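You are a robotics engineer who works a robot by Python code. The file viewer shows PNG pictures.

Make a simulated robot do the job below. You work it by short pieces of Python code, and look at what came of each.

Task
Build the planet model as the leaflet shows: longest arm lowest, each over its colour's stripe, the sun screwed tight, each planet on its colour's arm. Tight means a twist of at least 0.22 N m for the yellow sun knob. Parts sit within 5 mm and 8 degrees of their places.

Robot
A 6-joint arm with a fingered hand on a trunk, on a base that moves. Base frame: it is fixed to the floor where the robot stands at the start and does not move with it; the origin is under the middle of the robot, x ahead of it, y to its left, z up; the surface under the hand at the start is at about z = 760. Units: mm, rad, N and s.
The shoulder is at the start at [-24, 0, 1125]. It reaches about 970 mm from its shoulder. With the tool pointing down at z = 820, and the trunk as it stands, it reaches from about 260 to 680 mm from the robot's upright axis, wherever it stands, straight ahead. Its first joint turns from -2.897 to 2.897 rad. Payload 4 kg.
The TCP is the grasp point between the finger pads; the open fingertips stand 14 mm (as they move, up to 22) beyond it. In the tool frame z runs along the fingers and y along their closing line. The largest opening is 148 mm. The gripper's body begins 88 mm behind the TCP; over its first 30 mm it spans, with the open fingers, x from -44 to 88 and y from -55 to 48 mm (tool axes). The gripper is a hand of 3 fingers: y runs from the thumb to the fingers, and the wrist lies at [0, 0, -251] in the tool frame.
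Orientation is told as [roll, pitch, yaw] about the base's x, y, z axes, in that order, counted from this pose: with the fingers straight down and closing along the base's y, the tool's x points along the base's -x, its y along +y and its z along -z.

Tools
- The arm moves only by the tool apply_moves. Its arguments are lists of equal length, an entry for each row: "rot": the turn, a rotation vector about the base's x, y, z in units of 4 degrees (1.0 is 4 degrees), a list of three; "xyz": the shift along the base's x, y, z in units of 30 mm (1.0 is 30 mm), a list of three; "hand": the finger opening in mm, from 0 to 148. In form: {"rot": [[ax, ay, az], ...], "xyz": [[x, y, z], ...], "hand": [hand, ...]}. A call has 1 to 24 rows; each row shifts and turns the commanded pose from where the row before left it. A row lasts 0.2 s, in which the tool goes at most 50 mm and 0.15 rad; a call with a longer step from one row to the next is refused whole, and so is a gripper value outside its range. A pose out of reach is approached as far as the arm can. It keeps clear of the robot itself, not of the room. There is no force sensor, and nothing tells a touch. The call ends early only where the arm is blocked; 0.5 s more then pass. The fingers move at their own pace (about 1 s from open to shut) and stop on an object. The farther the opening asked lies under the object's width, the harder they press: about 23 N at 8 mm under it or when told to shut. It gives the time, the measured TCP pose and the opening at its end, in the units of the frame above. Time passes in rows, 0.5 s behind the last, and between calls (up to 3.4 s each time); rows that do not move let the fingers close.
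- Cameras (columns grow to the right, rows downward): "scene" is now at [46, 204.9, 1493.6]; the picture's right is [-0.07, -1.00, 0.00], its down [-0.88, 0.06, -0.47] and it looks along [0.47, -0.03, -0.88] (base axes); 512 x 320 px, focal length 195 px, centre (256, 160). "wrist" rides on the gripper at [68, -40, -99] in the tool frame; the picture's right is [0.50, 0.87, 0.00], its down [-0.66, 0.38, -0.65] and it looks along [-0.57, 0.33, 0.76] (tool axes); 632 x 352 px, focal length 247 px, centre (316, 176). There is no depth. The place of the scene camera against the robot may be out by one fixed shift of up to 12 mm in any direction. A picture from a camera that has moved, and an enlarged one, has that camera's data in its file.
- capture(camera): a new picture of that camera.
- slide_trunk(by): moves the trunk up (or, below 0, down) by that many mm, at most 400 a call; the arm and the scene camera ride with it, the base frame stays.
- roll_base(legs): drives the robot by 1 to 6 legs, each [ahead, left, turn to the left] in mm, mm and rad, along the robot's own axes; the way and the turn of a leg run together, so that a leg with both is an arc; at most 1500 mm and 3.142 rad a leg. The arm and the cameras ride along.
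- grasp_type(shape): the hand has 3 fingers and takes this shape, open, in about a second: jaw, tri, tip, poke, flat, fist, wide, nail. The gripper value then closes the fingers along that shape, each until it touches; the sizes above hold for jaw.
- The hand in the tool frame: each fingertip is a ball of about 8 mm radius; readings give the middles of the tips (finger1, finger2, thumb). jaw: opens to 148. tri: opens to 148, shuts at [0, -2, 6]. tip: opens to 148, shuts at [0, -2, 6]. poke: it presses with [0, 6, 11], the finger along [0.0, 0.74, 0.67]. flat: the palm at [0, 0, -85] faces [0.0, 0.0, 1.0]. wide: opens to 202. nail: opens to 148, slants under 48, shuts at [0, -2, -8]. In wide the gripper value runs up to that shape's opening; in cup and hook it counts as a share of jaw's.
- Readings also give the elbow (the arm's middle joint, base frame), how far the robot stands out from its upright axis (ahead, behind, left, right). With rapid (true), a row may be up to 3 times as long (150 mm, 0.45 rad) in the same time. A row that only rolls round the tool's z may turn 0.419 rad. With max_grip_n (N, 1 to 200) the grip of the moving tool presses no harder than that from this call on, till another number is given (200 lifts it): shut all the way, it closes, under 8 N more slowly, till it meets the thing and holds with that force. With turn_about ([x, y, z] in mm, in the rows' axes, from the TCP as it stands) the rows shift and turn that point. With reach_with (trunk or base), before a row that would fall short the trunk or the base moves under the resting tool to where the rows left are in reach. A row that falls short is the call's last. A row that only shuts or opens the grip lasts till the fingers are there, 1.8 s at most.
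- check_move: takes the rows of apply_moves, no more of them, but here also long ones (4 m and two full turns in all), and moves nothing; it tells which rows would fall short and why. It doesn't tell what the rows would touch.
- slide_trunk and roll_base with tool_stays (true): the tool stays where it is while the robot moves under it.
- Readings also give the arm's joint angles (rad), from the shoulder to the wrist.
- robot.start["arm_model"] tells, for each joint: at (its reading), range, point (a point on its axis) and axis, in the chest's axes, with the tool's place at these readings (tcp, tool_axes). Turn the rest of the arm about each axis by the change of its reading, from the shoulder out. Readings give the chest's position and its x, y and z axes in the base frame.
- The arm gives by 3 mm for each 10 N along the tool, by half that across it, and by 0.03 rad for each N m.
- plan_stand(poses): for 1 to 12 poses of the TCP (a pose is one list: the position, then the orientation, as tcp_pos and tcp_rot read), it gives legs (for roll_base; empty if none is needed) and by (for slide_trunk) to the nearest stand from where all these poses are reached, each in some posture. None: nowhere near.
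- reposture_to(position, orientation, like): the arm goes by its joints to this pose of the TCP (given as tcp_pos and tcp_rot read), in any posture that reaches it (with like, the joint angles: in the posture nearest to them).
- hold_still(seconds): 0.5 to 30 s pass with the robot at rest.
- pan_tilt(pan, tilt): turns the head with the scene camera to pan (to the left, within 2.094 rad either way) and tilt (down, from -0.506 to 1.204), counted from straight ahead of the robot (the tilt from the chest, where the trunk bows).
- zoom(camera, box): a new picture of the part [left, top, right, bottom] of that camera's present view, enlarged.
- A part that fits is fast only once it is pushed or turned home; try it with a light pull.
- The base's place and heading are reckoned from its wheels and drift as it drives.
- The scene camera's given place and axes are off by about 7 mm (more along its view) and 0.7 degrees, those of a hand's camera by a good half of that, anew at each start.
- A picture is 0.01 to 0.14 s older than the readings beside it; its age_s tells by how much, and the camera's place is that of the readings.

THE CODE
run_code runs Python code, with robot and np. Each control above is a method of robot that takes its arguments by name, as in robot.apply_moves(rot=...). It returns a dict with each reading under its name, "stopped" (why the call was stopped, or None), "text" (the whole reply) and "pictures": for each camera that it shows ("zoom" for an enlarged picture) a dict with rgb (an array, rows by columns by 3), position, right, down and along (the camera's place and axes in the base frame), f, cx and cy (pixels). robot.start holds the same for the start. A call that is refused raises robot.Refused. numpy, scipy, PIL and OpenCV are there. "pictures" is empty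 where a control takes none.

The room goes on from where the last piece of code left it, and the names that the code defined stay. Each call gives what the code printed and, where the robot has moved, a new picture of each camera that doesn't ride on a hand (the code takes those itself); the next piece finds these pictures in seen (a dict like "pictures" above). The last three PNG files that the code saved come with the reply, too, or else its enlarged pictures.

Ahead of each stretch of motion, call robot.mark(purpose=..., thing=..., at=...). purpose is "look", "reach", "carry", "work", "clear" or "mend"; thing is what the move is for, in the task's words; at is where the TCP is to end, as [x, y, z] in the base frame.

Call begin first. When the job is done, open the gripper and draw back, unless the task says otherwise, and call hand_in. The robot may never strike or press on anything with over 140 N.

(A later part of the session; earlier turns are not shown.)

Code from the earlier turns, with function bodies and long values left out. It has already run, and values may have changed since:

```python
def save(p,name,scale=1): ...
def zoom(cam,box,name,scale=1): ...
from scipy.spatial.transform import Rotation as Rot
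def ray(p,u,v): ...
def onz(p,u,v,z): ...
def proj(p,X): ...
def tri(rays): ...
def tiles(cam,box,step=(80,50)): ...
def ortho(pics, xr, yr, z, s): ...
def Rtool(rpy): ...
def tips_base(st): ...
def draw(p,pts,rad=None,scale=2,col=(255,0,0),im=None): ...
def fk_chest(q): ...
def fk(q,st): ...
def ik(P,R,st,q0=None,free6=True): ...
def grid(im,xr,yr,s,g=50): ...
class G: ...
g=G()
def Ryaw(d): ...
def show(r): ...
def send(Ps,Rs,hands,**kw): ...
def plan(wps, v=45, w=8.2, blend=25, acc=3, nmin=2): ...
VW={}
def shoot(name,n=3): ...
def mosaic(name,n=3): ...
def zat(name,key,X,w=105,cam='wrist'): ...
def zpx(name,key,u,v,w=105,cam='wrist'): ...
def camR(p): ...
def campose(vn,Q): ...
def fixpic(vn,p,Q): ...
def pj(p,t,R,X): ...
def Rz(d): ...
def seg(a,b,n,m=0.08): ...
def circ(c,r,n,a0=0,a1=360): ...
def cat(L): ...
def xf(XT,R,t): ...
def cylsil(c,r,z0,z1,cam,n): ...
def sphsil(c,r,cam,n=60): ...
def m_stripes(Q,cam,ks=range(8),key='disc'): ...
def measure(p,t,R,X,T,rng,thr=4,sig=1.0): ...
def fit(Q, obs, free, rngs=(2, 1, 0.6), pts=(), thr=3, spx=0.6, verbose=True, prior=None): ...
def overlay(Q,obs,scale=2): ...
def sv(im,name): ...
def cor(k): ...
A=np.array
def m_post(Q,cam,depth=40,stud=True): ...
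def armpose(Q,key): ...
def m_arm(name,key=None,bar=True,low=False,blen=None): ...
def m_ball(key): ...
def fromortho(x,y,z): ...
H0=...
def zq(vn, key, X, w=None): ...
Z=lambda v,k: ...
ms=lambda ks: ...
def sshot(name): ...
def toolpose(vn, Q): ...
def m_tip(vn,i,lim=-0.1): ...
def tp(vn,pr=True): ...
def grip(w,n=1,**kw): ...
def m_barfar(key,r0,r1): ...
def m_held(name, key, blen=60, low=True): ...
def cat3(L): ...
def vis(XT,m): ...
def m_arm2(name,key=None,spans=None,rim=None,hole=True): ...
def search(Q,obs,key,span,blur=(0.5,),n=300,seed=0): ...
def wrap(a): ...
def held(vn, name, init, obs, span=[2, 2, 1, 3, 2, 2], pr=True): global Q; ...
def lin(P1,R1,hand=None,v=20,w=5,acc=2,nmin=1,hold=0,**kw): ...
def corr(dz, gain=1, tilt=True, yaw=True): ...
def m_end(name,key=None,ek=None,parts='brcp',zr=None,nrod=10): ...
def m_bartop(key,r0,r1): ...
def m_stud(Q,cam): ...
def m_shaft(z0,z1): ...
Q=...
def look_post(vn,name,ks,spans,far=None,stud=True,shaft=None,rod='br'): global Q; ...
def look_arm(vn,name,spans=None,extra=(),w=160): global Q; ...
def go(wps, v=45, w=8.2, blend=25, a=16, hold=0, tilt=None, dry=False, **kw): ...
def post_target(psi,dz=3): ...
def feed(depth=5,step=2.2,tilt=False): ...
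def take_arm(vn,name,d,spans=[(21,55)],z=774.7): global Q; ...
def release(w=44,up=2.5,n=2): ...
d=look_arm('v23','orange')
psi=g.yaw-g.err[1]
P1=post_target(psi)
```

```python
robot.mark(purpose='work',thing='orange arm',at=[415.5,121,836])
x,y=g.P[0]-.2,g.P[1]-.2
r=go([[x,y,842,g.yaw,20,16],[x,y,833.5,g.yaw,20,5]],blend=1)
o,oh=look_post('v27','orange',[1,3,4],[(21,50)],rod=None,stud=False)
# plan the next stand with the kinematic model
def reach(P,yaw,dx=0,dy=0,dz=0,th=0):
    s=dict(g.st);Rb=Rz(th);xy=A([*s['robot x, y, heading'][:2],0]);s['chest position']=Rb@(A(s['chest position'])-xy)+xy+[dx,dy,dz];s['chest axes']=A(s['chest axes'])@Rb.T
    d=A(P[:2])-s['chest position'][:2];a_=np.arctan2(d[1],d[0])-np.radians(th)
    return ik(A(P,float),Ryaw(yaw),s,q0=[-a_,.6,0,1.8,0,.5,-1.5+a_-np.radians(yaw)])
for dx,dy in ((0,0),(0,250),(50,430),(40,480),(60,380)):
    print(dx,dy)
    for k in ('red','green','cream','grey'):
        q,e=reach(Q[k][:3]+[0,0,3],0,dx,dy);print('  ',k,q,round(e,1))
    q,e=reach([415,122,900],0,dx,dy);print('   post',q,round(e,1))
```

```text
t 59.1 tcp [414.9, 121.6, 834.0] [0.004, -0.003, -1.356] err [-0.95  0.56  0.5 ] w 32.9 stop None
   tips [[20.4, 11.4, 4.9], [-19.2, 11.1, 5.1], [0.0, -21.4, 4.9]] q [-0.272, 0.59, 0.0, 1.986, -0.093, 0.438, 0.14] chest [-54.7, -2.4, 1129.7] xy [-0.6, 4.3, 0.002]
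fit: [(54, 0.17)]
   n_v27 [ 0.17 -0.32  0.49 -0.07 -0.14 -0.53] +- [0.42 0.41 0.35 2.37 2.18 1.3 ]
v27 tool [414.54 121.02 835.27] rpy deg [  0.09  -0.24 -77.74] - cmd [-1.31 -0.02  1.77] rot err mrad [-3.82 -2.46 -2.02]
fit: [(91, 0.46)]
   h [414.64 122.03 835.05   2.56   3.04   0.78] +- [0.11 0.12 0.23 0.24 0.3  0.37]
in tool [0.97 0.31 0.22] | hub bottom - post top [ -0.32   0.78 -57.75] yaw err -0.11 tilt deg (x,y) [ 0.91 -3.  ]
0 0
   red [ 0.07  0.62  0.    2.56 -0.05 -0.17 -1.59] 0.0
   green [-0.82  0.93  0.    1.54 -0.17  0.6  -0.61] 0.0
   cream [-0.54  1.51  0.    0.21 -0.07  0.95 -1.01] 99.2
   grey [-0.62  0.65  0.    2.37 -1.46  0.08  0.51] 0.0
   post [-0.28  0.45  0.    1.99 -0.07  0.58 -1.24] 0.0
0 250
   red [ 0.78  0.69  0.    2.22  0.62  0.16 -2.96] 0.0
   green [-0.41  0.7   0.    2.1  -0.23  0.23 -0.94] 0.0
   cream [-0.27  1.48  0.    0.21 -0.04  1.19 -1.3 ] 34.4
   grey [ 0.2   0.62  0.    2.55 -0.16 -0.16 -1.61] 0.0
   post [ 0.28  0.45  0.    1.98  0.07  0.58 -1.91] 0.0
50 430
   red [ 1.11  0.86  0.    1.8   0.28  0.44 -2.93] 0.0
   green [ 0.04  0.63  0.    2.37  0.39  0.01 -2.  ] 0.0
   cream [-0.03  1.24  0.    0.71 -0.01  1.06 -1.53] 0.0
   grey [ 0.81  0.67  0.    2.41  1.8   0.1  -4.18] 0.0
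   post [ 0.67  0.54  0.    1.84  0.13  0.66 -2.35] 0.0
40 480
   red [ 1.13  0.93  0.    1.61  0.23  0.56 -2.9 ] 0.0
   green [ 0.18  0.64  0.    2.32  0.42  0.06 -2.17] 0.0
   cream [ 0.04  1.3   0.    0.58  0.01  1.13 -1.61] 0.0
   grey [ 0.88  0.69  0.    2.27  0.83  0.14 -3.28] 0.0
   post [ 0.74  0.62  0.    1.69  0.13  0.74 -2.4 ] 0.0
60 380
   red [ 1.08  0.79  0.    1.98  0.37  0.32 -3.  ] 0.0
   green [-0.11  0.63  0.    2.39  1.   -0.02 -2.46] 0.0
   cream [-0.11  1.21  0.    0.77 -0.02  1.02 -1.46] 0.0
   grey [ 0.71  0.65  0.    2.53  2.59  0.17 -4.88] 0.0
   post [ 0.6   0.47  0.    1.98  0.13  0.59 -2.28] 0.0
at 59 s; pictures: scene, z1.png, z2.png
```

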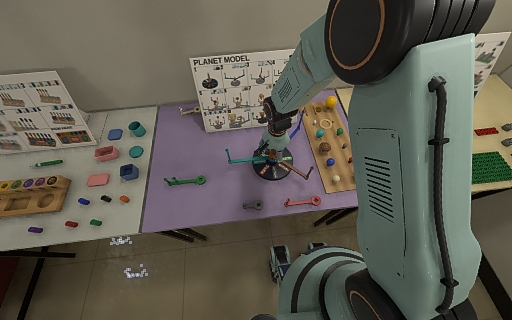

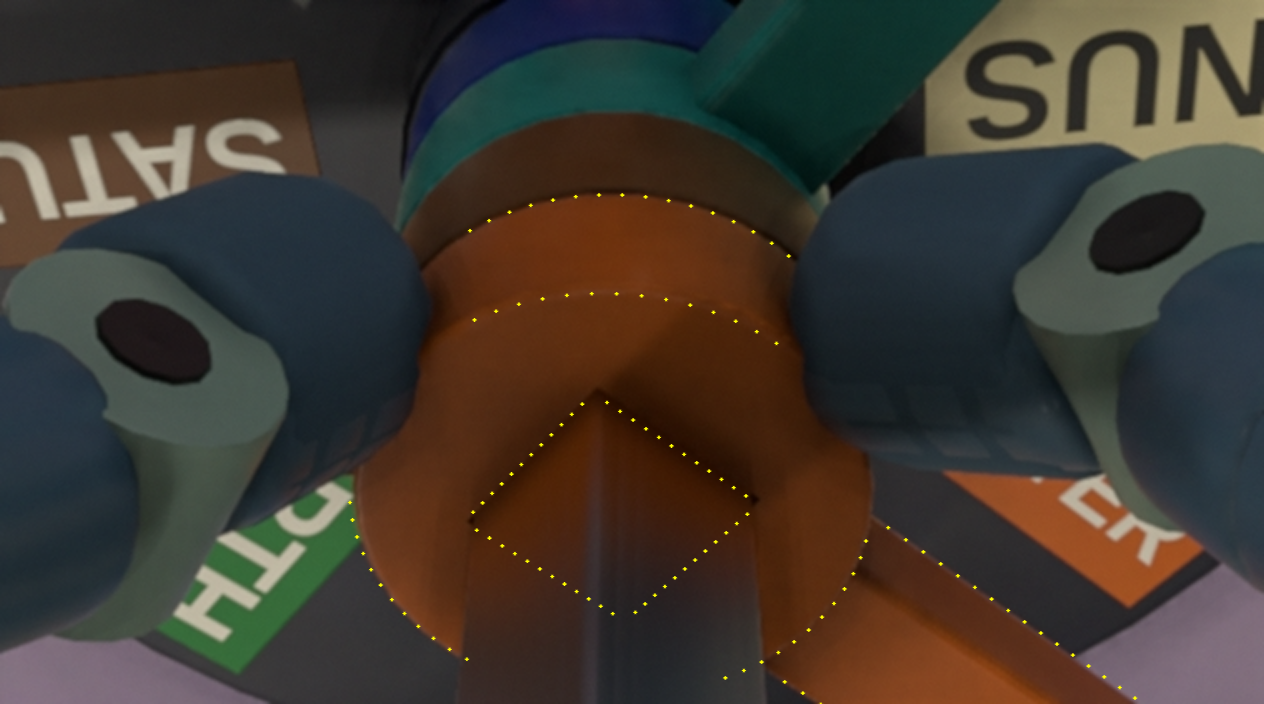

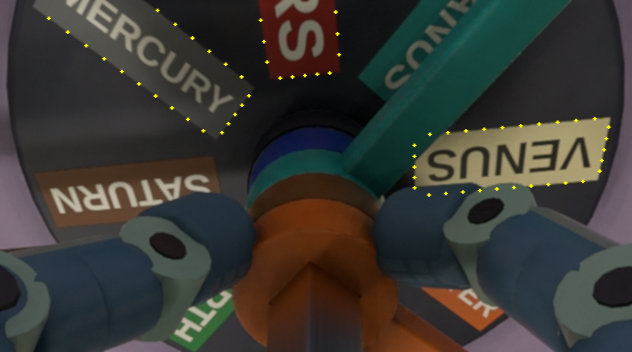

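```python
for dz in (-100,-180):
  for dx,dy in ((0,0),(50,430),(30,460)):
    print(dx,dy,dz)
    for k in ('red','green','cream','grey'):
        q,e=reach(Q[k][:3]+[0,0,3],0,dx,dy,dz);print('  ',k,q,round(e,1))
    q,e=reach([415,122,950],0,dx,dy,dz);print('   post',q,round(e,1))
# leaflet and body corners from two views
m7=fixpic('v7',VW['v7']['mos'],Q);m1=fixpic('v1',VW['v1']['mos'],Q);m0=fixpic('v0',VW['v0']['mos'],Q)
zl=robot.zoom(camera='scene',box=[170,40,310,140])['pictures']['zoom'];save(zl,'z1.png',2.5)
s0f=fixpic('s0',VW['s0']['full'],Q)
print('leaflet bottom left',onz(m1,1220,708,760),'bottom right',onz(m1,675,522,760),onz(m7,1415,393,760))
print('edge',onz(m7,216,0,760),onz(m7,788,772,760),onz(fixpic('v2',VW['v2']['mos'],Q),1815,660,760))
```

```text
0 0 -100
   red [ 0.07  0.26  0.    2.57  0.04  0.23 -1.69] 10.5
   green [-0.84  0.73  0.    1.58 -0.14  0.75 -0.63] 0.0
   cream [-0.55  1.38  0.    0.21 -0.07  1.09 -1.01] 93.6
   grey [-0.65  0.34  0.    2.42 -0.28  0.29 -0.66] 0.0
   post [-0.29  0.19  0.    1.87 -0.05  0.96 -1.25] 0.0
50 430 -100
   red [ 1.13  0.64  0.    1.84  0.21  0.61 -2.87] 0.0
   green [ 0.04  0.32  0.    2.41  0.02  0.28 -1.63] 0.0
   cream [-0.04  1.06  0.    0.78 -0.01  1.16 -1.53] 0.0
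   grey [ 0.84  0.34  0.    2.45  0.37  0.27 -2.76] 0.0
   post [ 0.7   0.31  0.    1.73  0.1   1.01 -2.32] 0.0
30 460 -100
   red [ 1.12  0.7   0.    1.7   0.19  0.69 -2.84] 0.0
   green [ 0.13  0.34  0.    2.34  0.05  0.32 -1.74] 0.0
   cream [ 0.01  1.18  0.    0.54  0.    1.29 -1.58] 0.0
   grey [ 0.85  0.39  0.    2.34  0.3   0.34 -2.71] 0.0
   post [ 0.72  0.39  0.    1.59  0.1   1.06 -2.33] 0.0
0 0 -180
   red [ 0.08 -0.04  0.    2.57  0.02  0.49 -1.67] 3.2
   green [-0.85  0.6   0.    1.55 -0.13  0.91 -0.64] 0.0
   cream [-0.56  1.28  0.    0.21 -0.07  1.18 -1.01] 95.2
   grey [-0.67  0.11  0.    2.39 -0.16  0.54 -0.77] 0.0
   post [-0.3   0.11  0.    1.74 -0.04  1.17 -1.26] 0.0
50 430 -180
   red [ 1.15  0.49  0.    1.82  0.17  0.78 -2.84] 0.0
   green [ 0.04  0.09  0.    2.38  0.01  0.54 -1.62] 0.0
   cream [-0.04  0.97  0.    0.73 -0.    1.3  -1.53] 0.0
   grey [ 0.86  0.11  0.    2.42  0.2   0.53 -2.6 ] 0.0
   post [ 0.71  0.23  0.    1.6   0.09  1.21 -2.31] 0.0
30 460 -180
   red [ 1.14  0.57  0.    1.68  0.16  0.85 -2.82] 0.0
   green [ 0.13  0.13  0.    2.32  0.03  0.56 -1.73] 0.0
   cream [ 0.01  1.11  0.    0.45  0.    1.45 -1.58] 0.0
   grey [ 0.88  0.18  0.    2.31  0.19  0.57 -2.6 ] 0.0
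   post [ 0.73  0.33  0.    1.46  0.09  1.26 -2.33] 0.0
leaflet bottom left [587.07 410.77 760.  ] bottom right [610.93 -13.31 760.  ] [610.08 -15.78 760.  ]
edge [192.01 218.03 760.  ] [ 220.21 -265.48  760.  ] [172.26 610.51 760.  ]
at 59 s; pictures: z1.png
```

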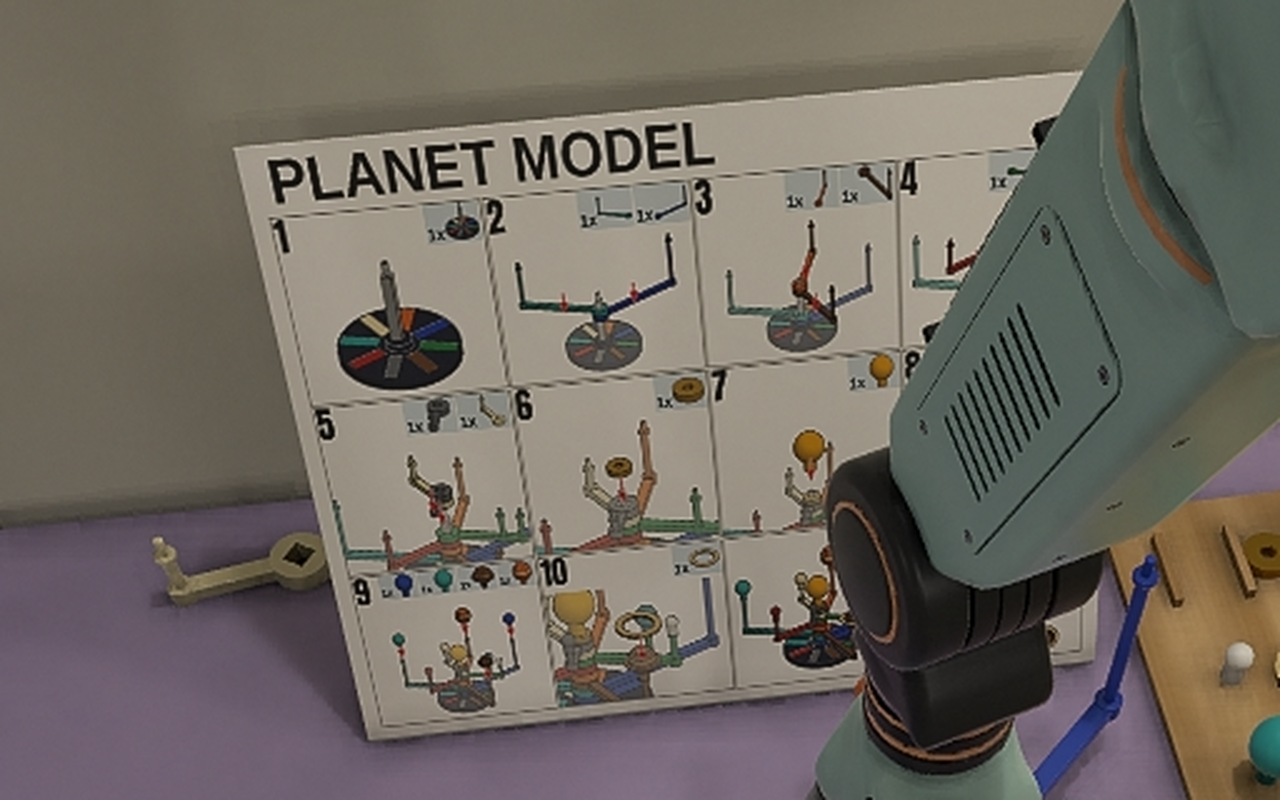

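```python
robot.mark(purpose='clear',thing='orange arm',at=[415,121,945])
release()
r=go([[g.P[0],g.P[1],945,g.yaw,44]])
robot.mark(purpose='reach',thing='red arm',at=[236,-21,774.5])
r=robot.slide_trunk(by=-130,tool_stays=True);g.st=r;show(r);print(r['text'])
sshot('s28');z=robot.zoom(camera='scene',box=[130,170,390,320])['pictures']['zoom'];save(z,'z1.png',2.5)
shoot('v28');save(mosaic('v28'),'z2.png',.8)
```

```text
t 60.0 tcp [417.4, 122.5, 835.5] [0.003, -0.003, -1.358] err [ 1.55  1.46 -0.5 ] w 40.9 stop None
   tips [[24.0, 12.8, 5.2], [-23.2, 13.4, 4.6], [0.1, -26.7, 5.7]] q [-0.272, 0.592, 0.0, 1.983, -0.093, 0.44, 0.14] chest [-54.2, -2.3, 1129.6] xy [-0.6, 4.3, 0.002]
t 61.5 tcp [415.7, 120.0, 943.9] [0.003, -0.003, -1.358] err [-0.15 -1.04 -1.1 ] w 45.6 stop None
   tips [[26.3, 15.3, 4.5], [-26.5, 14.7, 4.3], [0.2, -30.5, 4.9]] q [-0.279, 0.36, 0.0, 1.97, -0.063, 0.682, 0.112] chest [-54.3, -2.3, 1129.6] xy [-0.6, 4.3, 0.002]
t 64.0 tcp [416.7, 122.2, 945.9] [0.004, -0.003, -1.358] err [0.85 1.16 0.9 ] w 45.6 stop None
   tips [[26.3, 15.3, 4.5], [-26.5, 14.7, 4.3], [0.2, -30.5, 4.9]] q [-0.293, 0.126, 0.0, 1.791, -0.072, 1.031, 0.112] chest [-67.0, -0.9, 1002.2] xy [-0.6, 4.3, 0.002]
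time: 64.0
tcp_pos: [416.7, 122.2, 945.9]
tcp_rot: [0.004, -0.003, -1.358]
grip_width: 45.6
shape: jaw
fingertips: [[26.3, 15.3, 4.5], [-26.5, 14.7, 4.3], [0.2, -30.5, 4.9]]
joint angles: [-0.293, 0.126, 0.0, 1.791, -0.072, 1.031, 0.112]
elbow: [114.3, 25.3, 1338.5]
trunk travel left (down, up): [-145.0, 172.0]
robot x, y, heading: [-0.6, 4.3, 0.002]
stands out: [470.0, 316.0, 339.0, 260.0]
chest position: [-67.0, -0.9, 1002.2]
chest axes: [[0.9803, 0.0, -0.1977], [0.0, 1.0, 0.0], [0.1977, 0.0, 0.9803]]
head pan, tilt: [-0.07, 1.08]
at 64 s; pictures: scene, z1.png, z2.png
```

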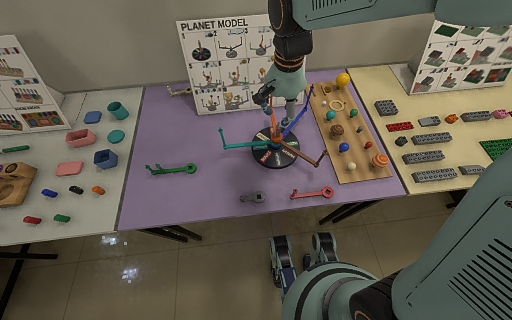

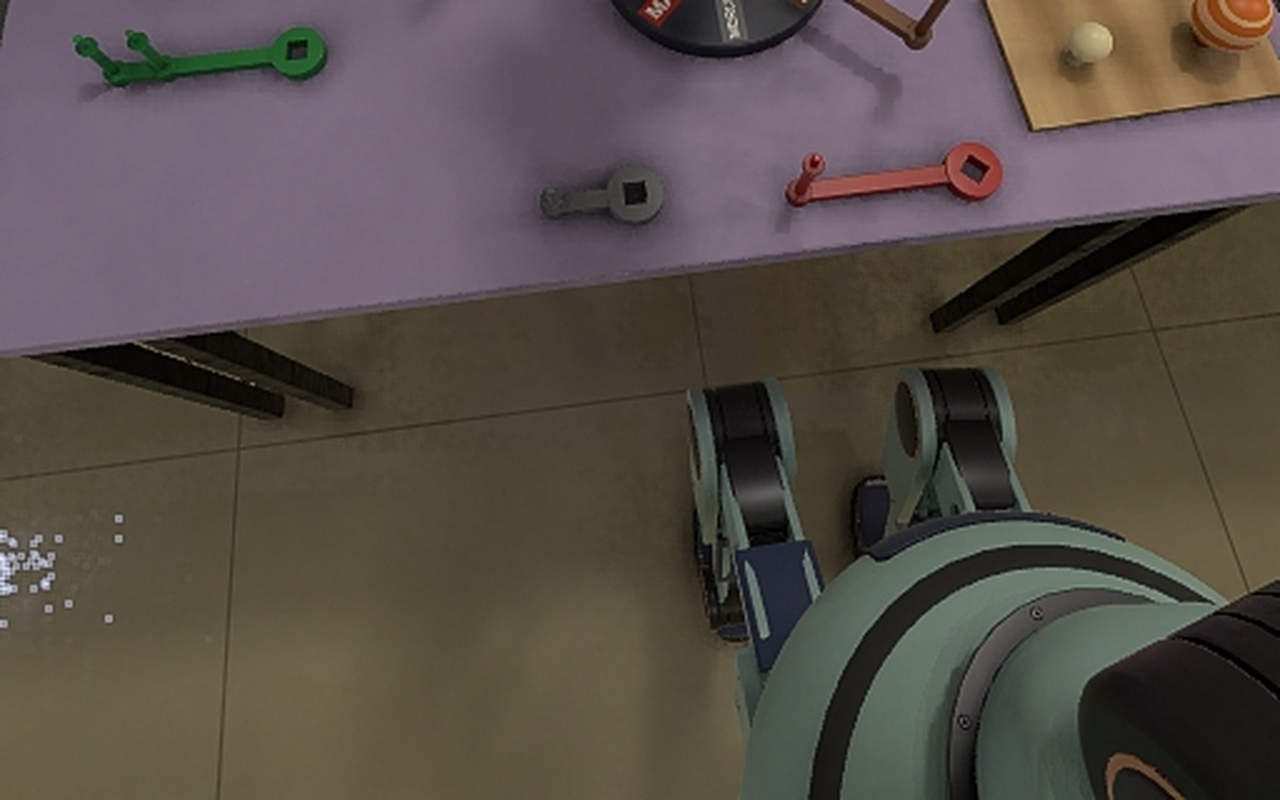

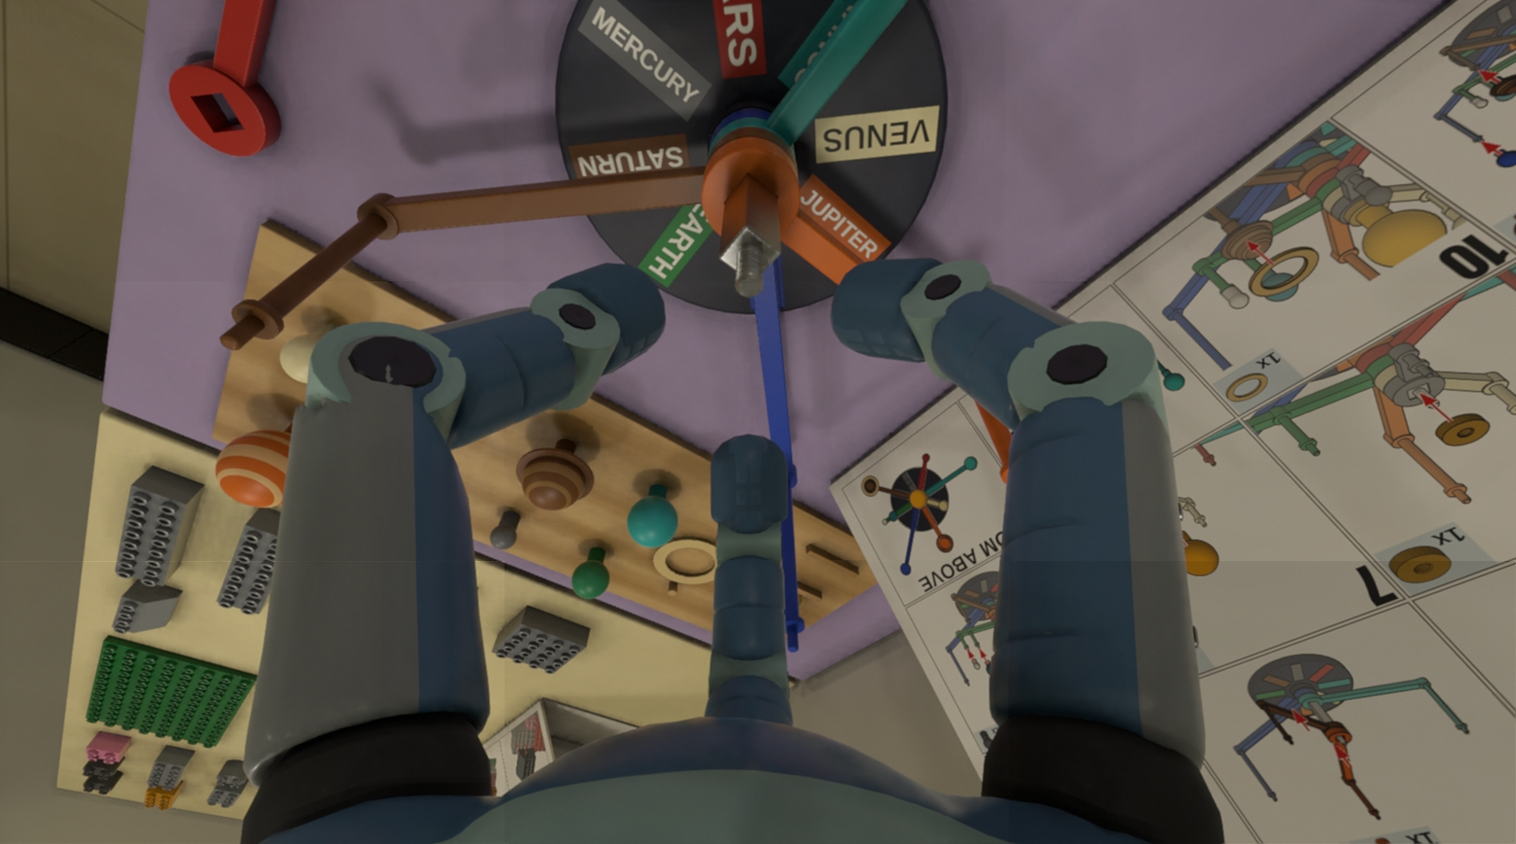

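```python
zf=fixpic('s28',z,Q)
for zz in (300,400,500): print('knee',zz,onz(zf,690/2.5,390/2.5,zz),onz(zf,780/2.5,380/2.5,zz),onz(zf,1000/2.5,368/2.5,zz))
for zz in (600,700,760): print('body',zz,onz(zf,1000/2.5,512/2.5,zz))
for uv in [(280,415),(350,405),(935,330)]: print('leg',onz(zf,uv[0]/2.5,uv[1]/2.5,0))
for dx,dy in ((0,0),(-20,0),(60,380),(70,350),(60,400)):
    print(dx,dy)
    for k,P in (('red',Q['red'][:3]+[0,0,3]),('green',Q['green'][:3]+[0,0,3]),('cream',A([708.5,495,774])),('grey',Q['grey'][:3]+[0,0,3])):
        q,e=reach(P,0,dx,dy);print('  ',k,q,round(e,1))
def chk(wps,**kw):
    T,Rs,H=go(wps,dry=True,**kw);P=g.P;R=g.R;xyz=[];rot=[]
    ii=np.unique(np.linspace(0,len(T)-1,min(24,len(T))).round().astype(int))
    for i in ii:
        xyz.append([float(v) for v in (T[i,:3]-P)/30]);rot.append([float(v) for v in Rot.from_matrix(Rs[i]@R.T).as_rotvec()/np.radians(4)]);P=T[i,:3];R=Rs[i]
    print(len(T),robot.check_move(rot=rot,xyz=xyz,hand=[float(H[i]) for i in ii])['text'].split('\n')[0])
h=Q['red'];psi=h[3]+14-210
chk([[h[0],h[1],945,psi,44],[h[0],h[1],774,psi,44]])
```

```text
knee 300 [168.29 140.14 300.  ] [171.13  46.31 300.  ] [ 166.09 -182.97  300.  ]
knee 400 [157.97 146.86 400.  ] [160.55  61.91 400.  ] [ 155.98 -145.67  400.  ]
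knee 500 [147.66 153.58 500.  ] [149.97  77.51 500.  ] [ 145.88 -108.37  500.  ]
body 600 [ 42.32 -46.88 600.  ]
body 700 [ 44.57 -12.78 700.  ]
body 760 [ 45.92   7.68 760.  ]
leg [207.91 659.73   0.  ]
leg [213.49 568.59   0.  ]
leg [ 250.8  -219.56    0.  ]
0 0
   red [ 0.08  0.08  0.    2.57  0.05  0.3  -1.7 ] 1.6
   green [-0.83  0.65  0.    1.54 -0.2   0.83 -0.61] 0.0
   cream [-0.6   1.29  0.    0.21 -0.12  1.06 -0.97] 109.1
   grey [-0.64  0.21  0.    2.39 -0.3   0.4  -0.66] 0.0
-20 0
   red [ 0.07  0.11  0.    2.51  0.05  0.32 -1.69] 0.0
   green [-0.81  0.68  0.    1.48 -0.19  0.86 -0.65] 0.0
   cream [-0.58  1.3   0.    0.21 -0.12  1.02 -0.98] 120.1
   grey [-0.6   0.23  0.    2.33 -0.27  0.43 -0.73] 0.0
60 380
   red [ 1.1   0.47  0.    1.99  0.31  0.61 -2.92] 0.0
   green [-0.11  0.17  0.    2.4  -0.06  0.38 -1.41] 0.0
   cream [-0.17  0.97  0.    0.77 -0.04  1.21 -1.39] 0.0
   grey [ 0.74  0.14  0.    2.55  0.42  0.33 -2.7 ] 0.0
70 350
   red [ 1.09  0.42  0.    2.1   0.34  0.56 -2.94] 0.0
   green [-0.21  0.16  0.    2.41 -0.11  0.37 -1.26] 0.0
   cream [-0.22  0.95  0.    0.81 -0.05  1.19 -1.34] 0.0
   grey [ 0.67  0.12  0.    2.57  0.35  0.37 -2.57] 12.7
60 400
   red [ 1.12  0.51  0.    1.93  0.3   0.64 -2.93] 0.0
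   green [-0.05  0.16  0.    2.4  -0.03  0.38 -1.5 ] 0.0
   cream [-0.14  0.95  0.    0.8  -0.03  1.2  -1.42] 0.0
   grey [ 0.79  0.17  0.    2.51  0.42  0.35 -2.74] 0.0
12 would fall short: row 12 (row 12: joint 3 at its end (1 is at the shoulder); short by 10.0 mm and 0.0 rad; the last pose is in reach with the trunk moved by -50.0 mm; with reach_with the robot looks for a place from which the rows are in reach)
at 64 s; pictures: scene
```

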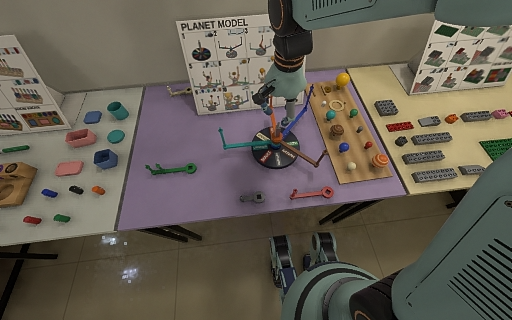

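```python
Q['n_v28']=np.zeros(6)
o=[('v28',VW['v28']['mos'],ms([1,3,4])),('v28',VW['v28']['mos'],m_stud),('v28',VW['v28']['mos'],m_arm2('red',spans=[(21,50)]))]
Q=search(Q,o[:1],'n_v28',[2,2,2,0,0,0],blur=(1.2,),n=100)
Q=fit(Q,o,{'n_v28':[1.5,1.5,1.5,2.5,2.5,2.5],'red':[3,3,0,2]},rngs=(1.5,1,.6));tp('v28')
robot.mark(purpose='reach',thing='red arm',at=[236,-21,774.5])
r=robot.roll_base(legs=[[60,371,0]],tool_stays=True);g.st=r;show(r)
shoot('v29');save(mosaic('v29'),'z2.png',.8)
```

```text
fit: [(72, 0.13), (35, 0.27), (175, 0.42)]
   n_v28 [-1.76 -1.37 -0.46 -3.21  0.07  0.19] +- [0.21 0.2  0.4  1.11 1.17 0.84]
   red [235.94 -21.27 771.6   92.15] +- [0.33 0.29 0.16]
v28 tool [415.49 120.62 944.37] rpy deg [  0.24  -0.38 -77.83] - cmd [-0.36 -0.42 -0.63] rot err mrad [-5.55 -5.47 -3.54]
t 74.6 tcp [412.5, 119.8, 944.8] [0.002, -0.004, -1.367] err [-3.35 -1.24 -0.2 ] w 45.6 stop stopped in leg 1: the robot was blocked (the scanner: something stands in the base's way); the commanded pose is now the measured one
   tips [[26.3, 15.3, 4.5], [-26.5, 14.7, 4.3], [0.2, -30.5, 4.9]] q [0.569, 0.115, 0.0, 1.84, 0.124, 1.018, -0.838] chest [-12.0, 347.7, 1001.8] xy [55.1, 349.5, -0.011]
at 75 s; pictures: scene, z2.png
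```

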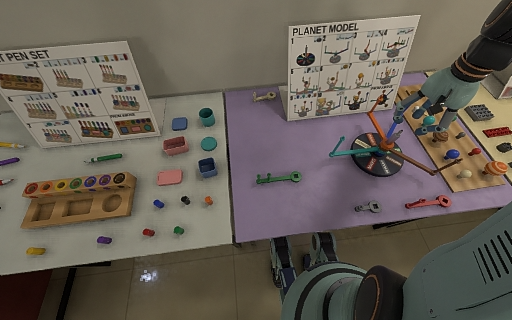

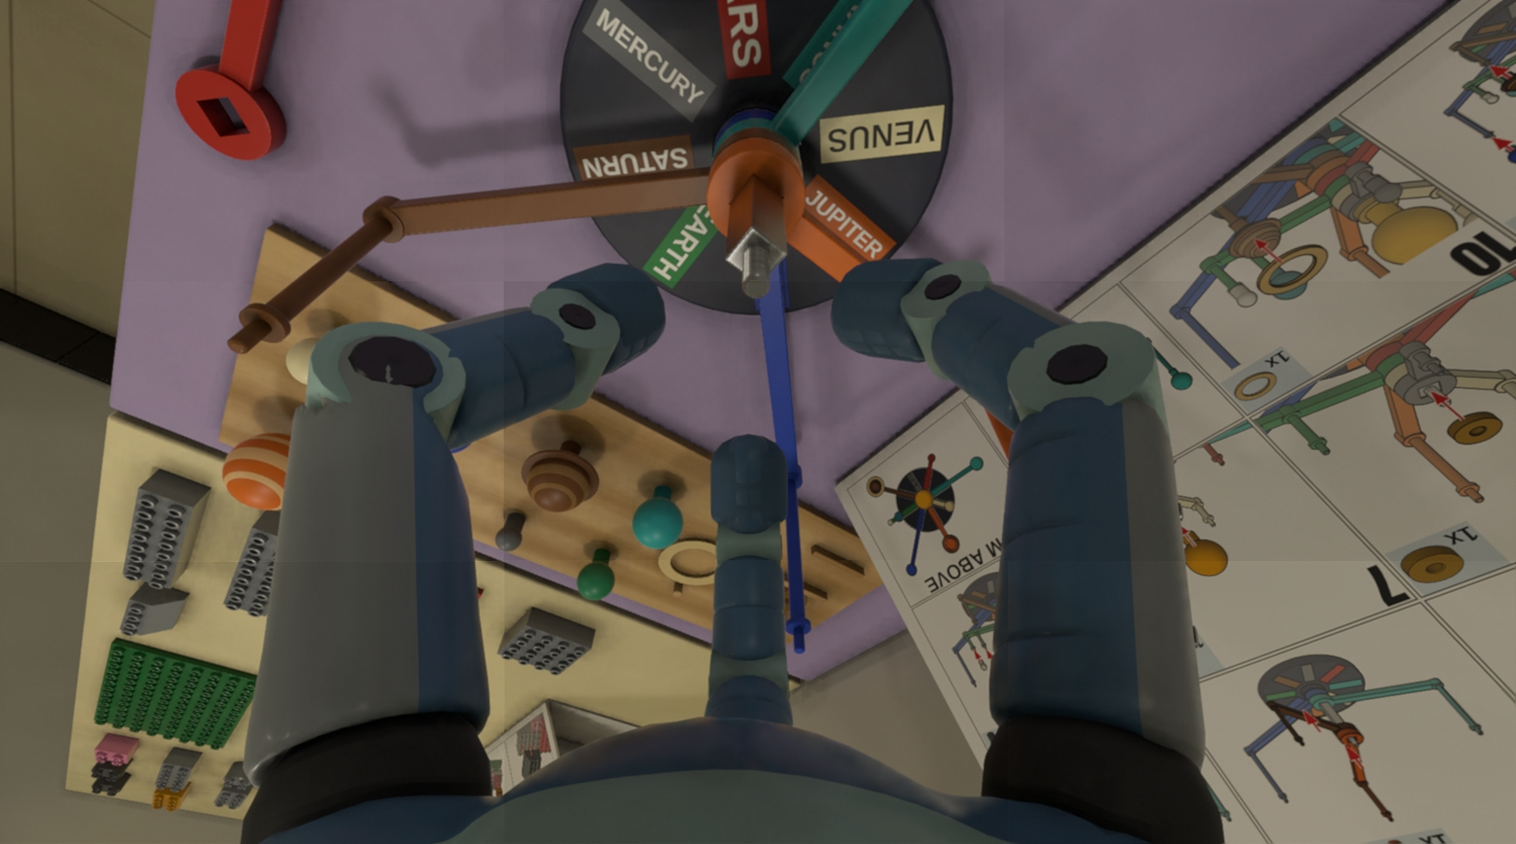

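```python
def resync():
    g.P=A(g.st['tcp_pos'],float);g.R=Rtool(g.st['tcp_rot']);g.yaw+=wrap(np.degrees(g.st['tcp_rot'][2])-g.yaw)
resync()
WORLD=['disc']+list(H0)
def reframe(vn,keep=()):
    # take the planar part of this view's correction as odometry drift: move the world (and all older views) instead
    global Q
    t1,R1=campose(vn,Q);Qz=dict(Q);Qz['n_'+vn]=np.zeros(6);t0,R0_=campose(vn,Qz)
    th=np.degrees(Rot.from_matrix(R0_@R1.T).as_rotvec()[2]);dR=Rz(th)
    ref=Q['disc'][:3];dt=(t0+R0_@R1.T@(ref+[0,0,100]-t1))-dR@(ref+[0,0,100]);dt[2]=0
    print('drift: turn %.2f deg, at the post'%th,dR@ref+dt-ref)
    for k in WORLD:
        Q[k][:3]=dR@Q[k][:3]+dt
        if not k.startswith('b_') and len(Q[k])>3: Q[k][3]+=th
    for k,V in VW.items():
        if k in keep: continue
        V['Rc']=dR@V.get('Rc',camR(V['full']));V['full']=dict(V['full']);V['full']['position']=dR@V['full']['position']+dt
        for ax,i in (('right',0),('down',1),('along',2)): V['full'][ax]=V['Rc'][:,i]
    return dR,dt
Q['n_v29']=np.zeros(6)
o=[('v29',VW['v29']['mos'],ms([1,3,4])),('v29',VW['v29']['mos'],m_stud),('v29',VW['v29']['mos'],m_arm2('red',spans=[(21,50)]))]
Q=search(Q,o,'n_v29',[6,6,6,0,10,10],blur=(2,1),n=500)
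Q=fit(Q,o,{'n_v29':[5,5,5,10,10,10]},rngs=(1.5,1,.6));tp('v29')
sv(overlay(Q,o,1),'z1.png')
for k,P in (('red',Q['red'][:3]+[0,0,3]),('green',Q['green'][:3]+[0,0,3]),('cream',A([708.5,495,774])),('grey',Q['grey'][:3]+[0,0,3])):
    q,e=reach(P,0);print('  ',k,q,round(e,1))
chk([[708.5,495,945,-76,44],[708.5,495,774,-76,44]])
```

```text
fit: [(72, 0.18), (37, 0.36), (176, 0.39)]
   n_v29 [ 0.98 -0.98 -1.81 -2.41  1.26 -2.37] +- [0.16 0.21 0.28 1.03 0.64 0.39]
v29 tool [413.97 119.47 943.79] rpy deg [  0.22  -0.43 -78.19] - cmd [-1.89 -1.58 -1.21] rot err mrad [-6.46 -5.3  -9.87]
   red [ 1.05  0.42  0.    2.08  0.33  0.56 -2.9 ] 0.0
   green [-0.21  0.18  0.    2.37 -0.11  0.4  -1.27] 0.0
   cream [-0.23  1.03  0.    0.64 -0.05  1.28 -1.35] 0.0
   grey [ 0.62  0.12  0.    2.57  0.35  0.34 -2.53] 5.8
17 would fall short: row 12 (row 12: the arm is stretched; short by 6.0 mm and 0.0 rad; another posture of the arm reaches the last pose; with reach_with the robot looks for a place from which the rows are in reach)
at 75 s; pictures: scene, z1.png
```

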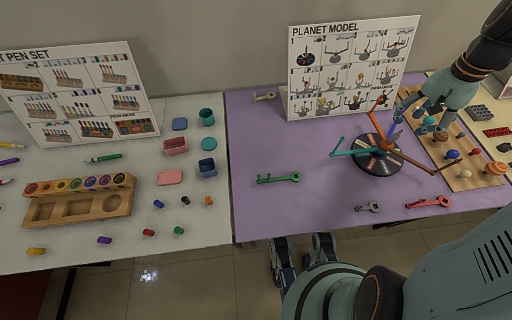

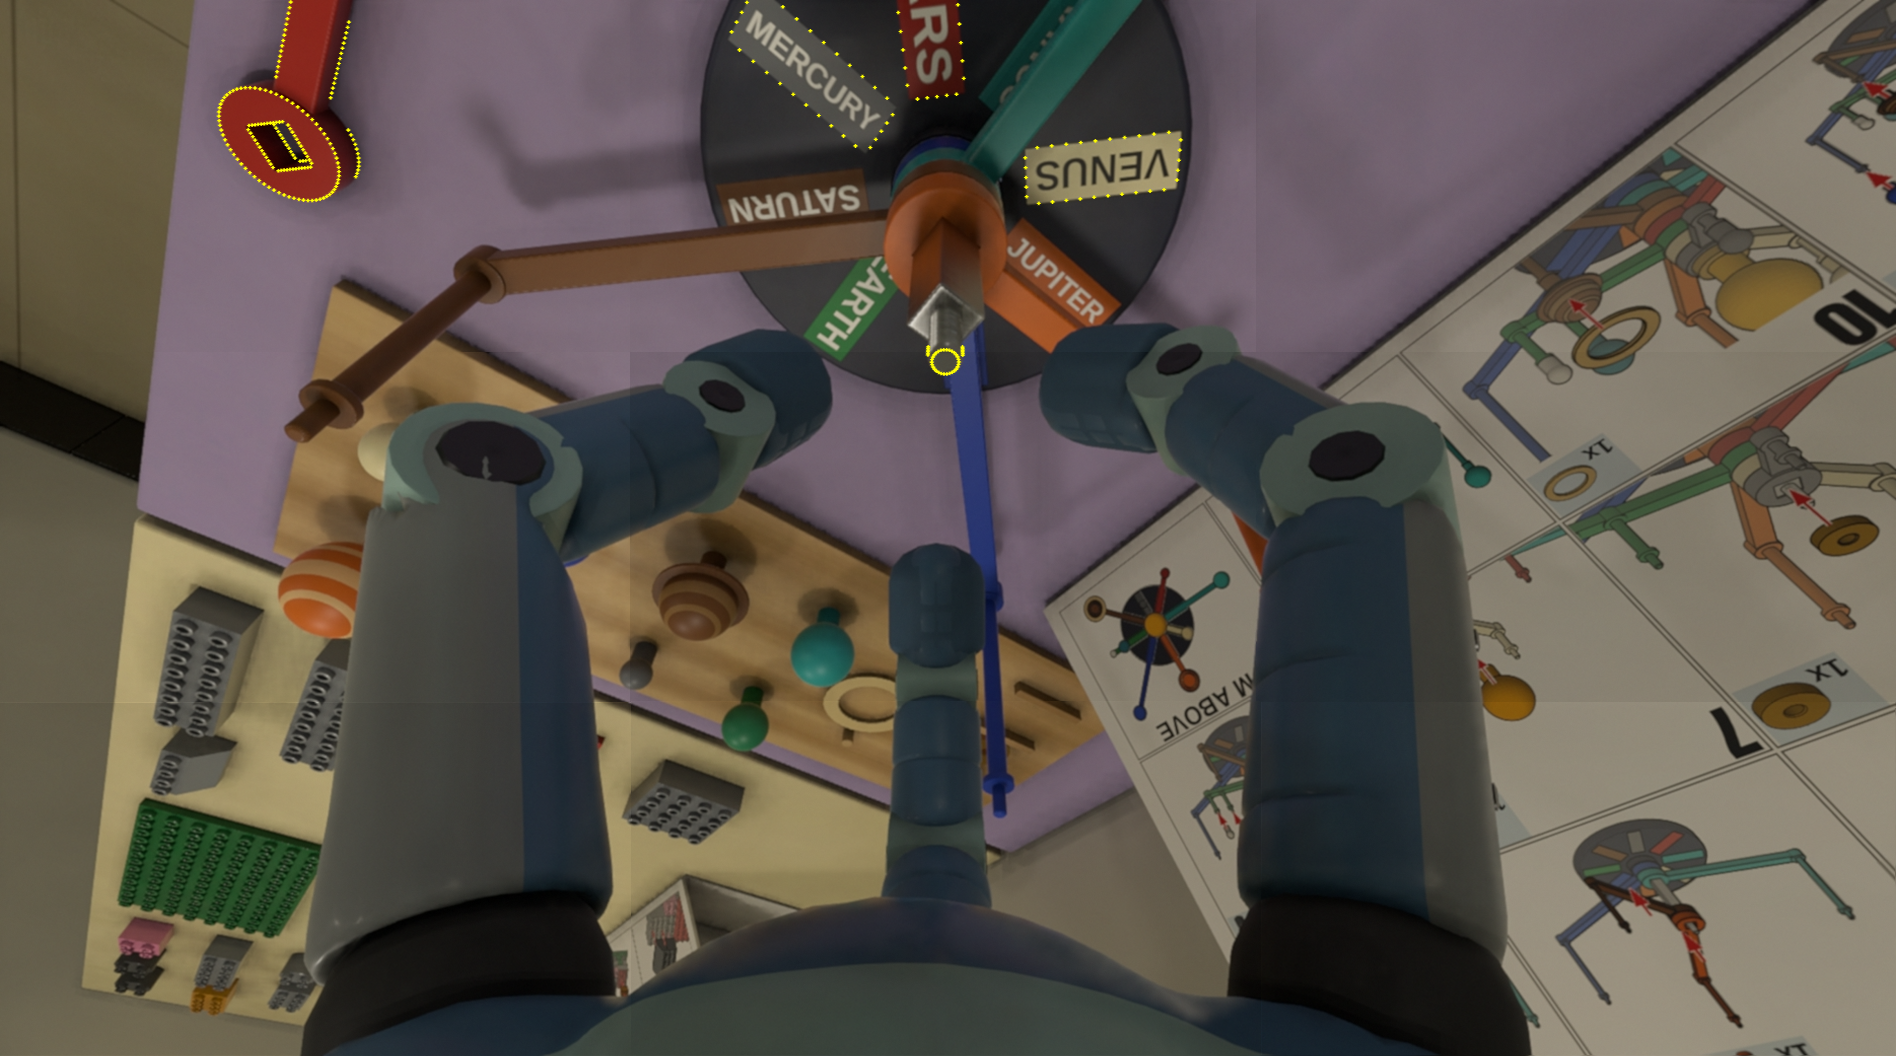

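```python
reframe('v29',keep=('v29',))
Q=fit(Q,o,{'n_v29':[5,5,5,10,10,10]},rngs=(2.5,1.5,1,.6),verbose=False);print(Q['n_v29'],Q['disc'],Q['red'])
h=Q['red'];psi=h[3]+14-210
W=[[h[0]+1,h[1]+.5,945,psi,44],[h[0]+1,h[1]+.5,803,psi,44,30]]
chk(W,blend=[28])
r=go(W,blend=[28])
d=look_arm('v30','red')
```

```text
drift: turn -0.15 deg, at the post [ 0.18 -1.85  0.  ]
[ 0.11  0.16 -0.82 -2.43 -0.45 -0.4 ] [414.96 120.01 776.14   2.53] [235.75 -22.65 771.6   92.  ]
12 every row is in reach
t 77.3 tcp [236.2, -22.6, 801.8] [-0.001, 0.0, -1.812] err [-0.55 -0.45 -1.2 ] w 45.6 stop None
   tips [[26.3, 15.3, 4.5], [-26.5, 14.7, 4.3], [0.2, -30.5, 4.9]] q [1.061, 0.361, 0.0, 2.066, 0.297, 0.637, -1.061] chest [-12.0, 347.7, 1001.8] xy [55.0, 349.5, -0.011]
fit: [(150, 0.47)]
   red [235.02 -22.46 771.    92.2 ] +- [0.04 0.11 0.2  0.21]
moved [-0.73  0.19 -0.6   0.19]
v30 tool [237.22 -24.25 801.77] rpy deg [   0.01    0.2  -103.9 ] - cmd [ 0.48 -2.1  -1.23] rot err mrad [ 3.39 -1.09  1.77]
hub - tool [ -2.21   1.79 -30.77]
at 77 s; pictures: scene, z1.png, z2.png
```

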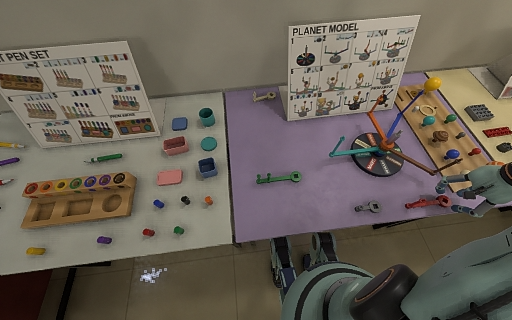

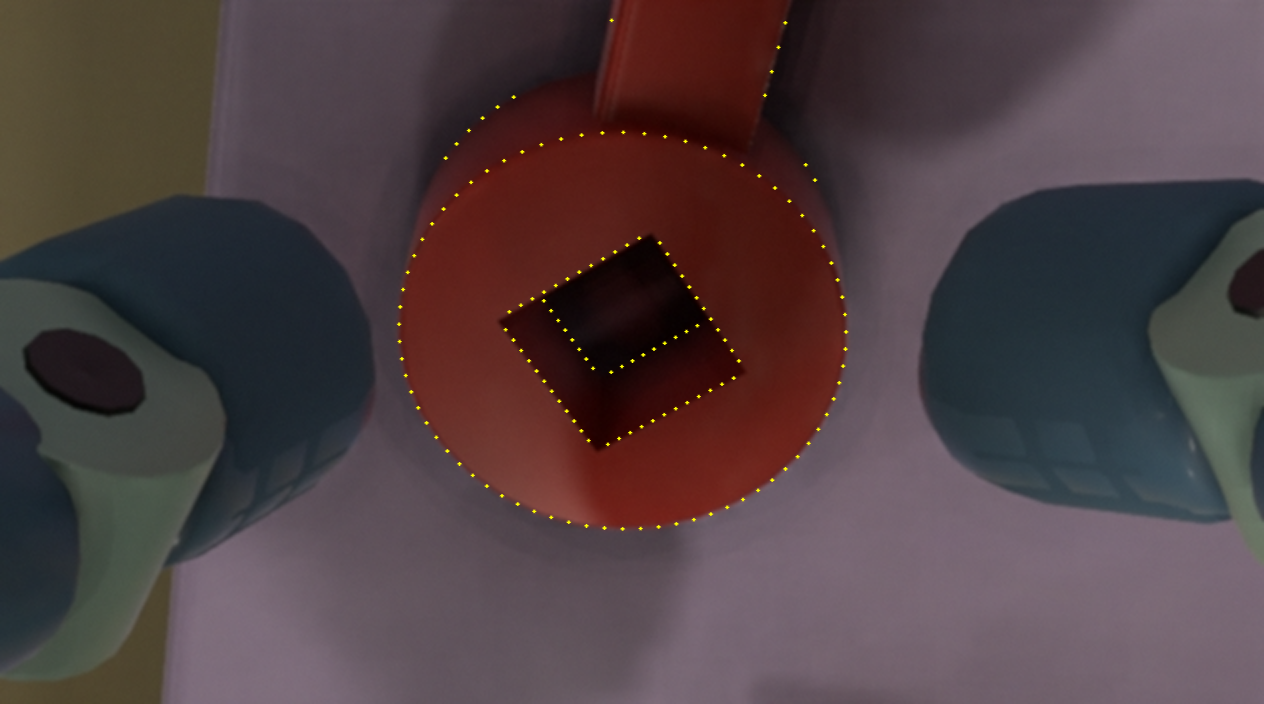

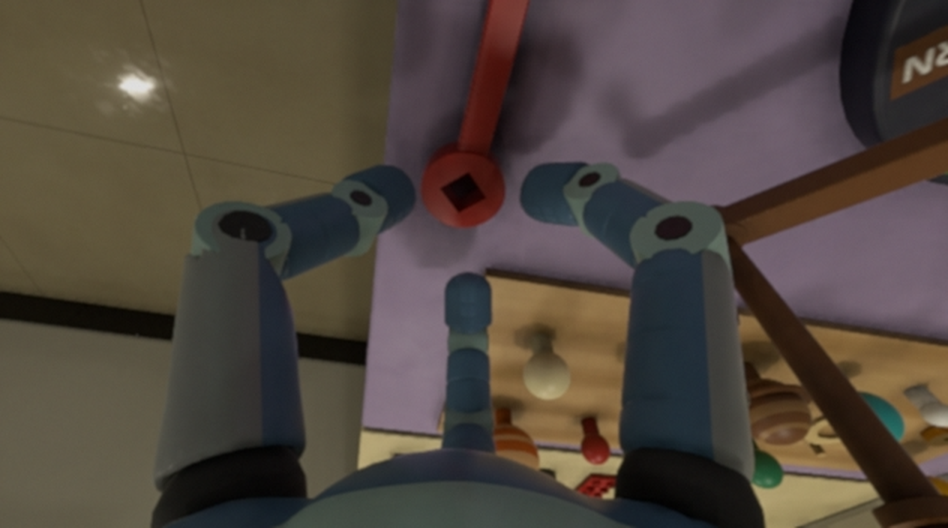

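```python
take_arm('v31','red',d,z=774.5)
```

```text
t 78.2 tcp [234.7, -21.6, 774.9] [-0.001, 0.0, -1.812] err [ 0.16 -1.24  0.4 ] w 45.7 stop None
   tips [[26.3, 15.3, 4.5], [-25.5, 14.6, 4.7], [0.2, -30.5, 4.9]] q [1.052, 0.417, 0.0, 2.084, 0.33, 0.565, -1.093] chest [-12.0, 347.8, 1001.8] xy [55.1, 349.5, -0.011]
t 78.9 tcp [233.7, -22.1, 773.2] [0.001, 0.0, -1.812] err [-0.84 -1.74 -1.3 ] w 39.3 stop None
   tips [[18.9, 11.0, 3.3], [-19.3, 11.0, 2.9], [-0.9, -24.1, 4.0]] q [1.052, 0.421, 0.0, 2.084, 0.332, 0.562, -1.094] chest [-12.0, 347.7, 1001.7] xy [55.1, 349.5, -0.011]
fit: [(112, 0.25)]
   h [234.68 -22.65 772.59  92.65  -0.08  -0.69] +- [0.06 0.19 0.26 0.11 0.28 0.29]
in tool [ 0.35 -0.34  1.13] | hub bottom - post top [-180.27 -142.52 -120.23] yaw err -44.87 tilt deg (x,y) [-0.05 -0.7 ]
at 79 s; pictures: scene, z1.png
```

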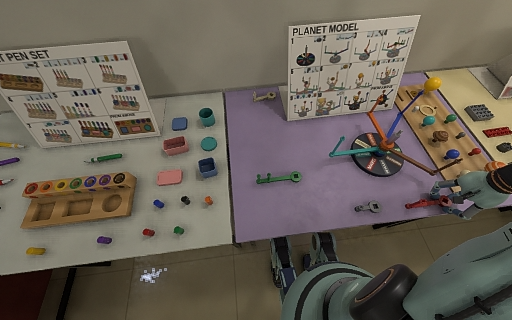

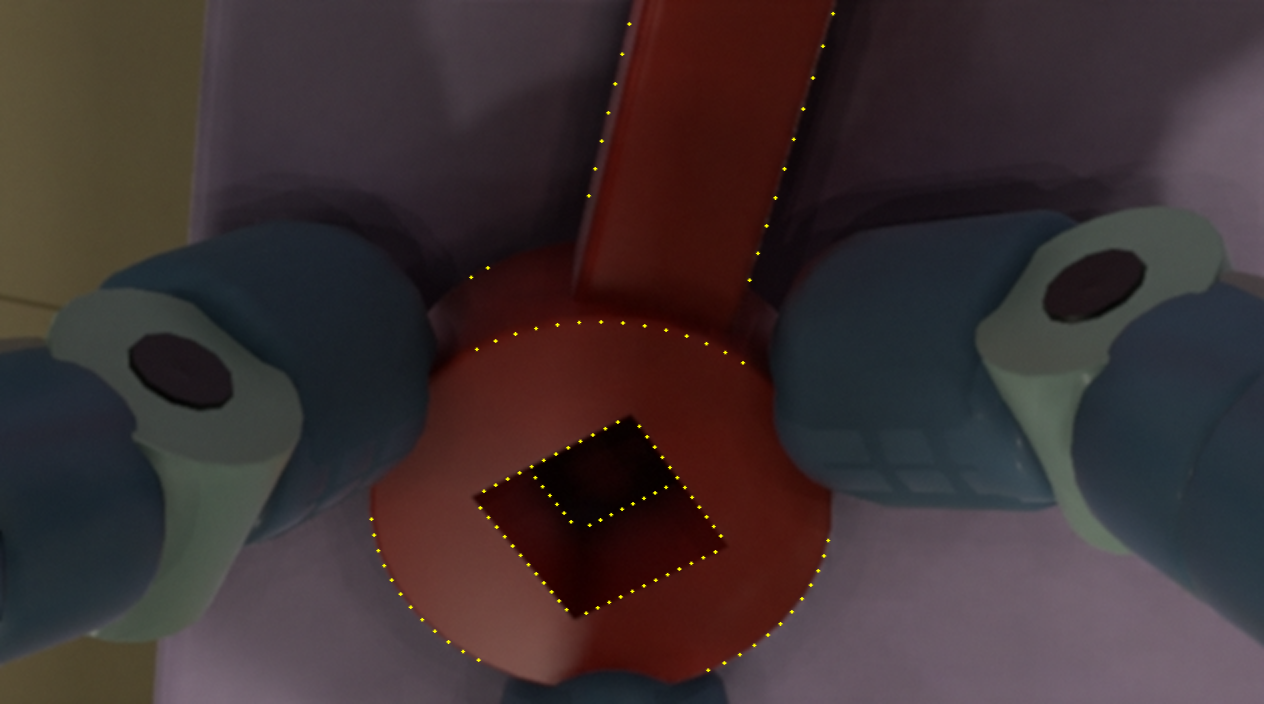

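```python
g.bias=A([-.5,-1,-.7])
psi=g.yaw-g.err[1];P1=post_target(psi);print(P1,psi)
robot.mark(purpose='carry',thing='red arm',at=[P1[0],P1[1],848])
r=go([[g.P[0],g.P[1],958,g.yaw+5,20],[P1[0],P1[1],952,psi,20],[*P1,psi,20,14]],blend=[40,26])
o,oh=look_post('v32','red',[1,2,4,5],[(21,50)],rod=None)
```

```text
[415.94 120.89 897.64] -59.12327672044243
t 82.3 tcp [417.1, 121.7, 896.5] [0.003, -0.002, -1.035] err [ 1.16  0.81 -1.14] w 38.6 stop None
   tips [[19.9, 11.1, 4.2], [-19.3, 11.0, 2.9], [-0.9, -24.1, 4.0]] q [0.55, 0.182, 0.0, 1.894, 0.133, 0.897, -1.171] chest [-11.9, 347.7, 1001.8] xy [55.1, 349.5, -0.011]
fit: [(72, 0.2), (42, 0.34)]
   n_v32 [-0.99  0.41  1.64 -1.8  -0.57 -1.01] +- [0.16 0.15 0.38 1.23 1.11 0.81]
v32 tool [418.39 119.11 895.91] rpy deg [  0.16  -0.3  -59.2 ] - cmd [ 2.45 -1.78 -1.73] rot err mrad [-3.13 -5.13 -1.35]
fit: [(101, 0.35)]
   h [418.12 119.3  894.18 138.    -0.28   0.23] +- [0.17 0.1  0.25 0.13 0.32 0.36]
in tool [ 0.31 -0.14  1.73] | hub bottom - post top [ 3.23 -0.7   1.36] yaw err 0.48 tilt deg (x,y) [-0.36 -0.06]
at 82 s; pictures: scene, z1.png, z2.png
```

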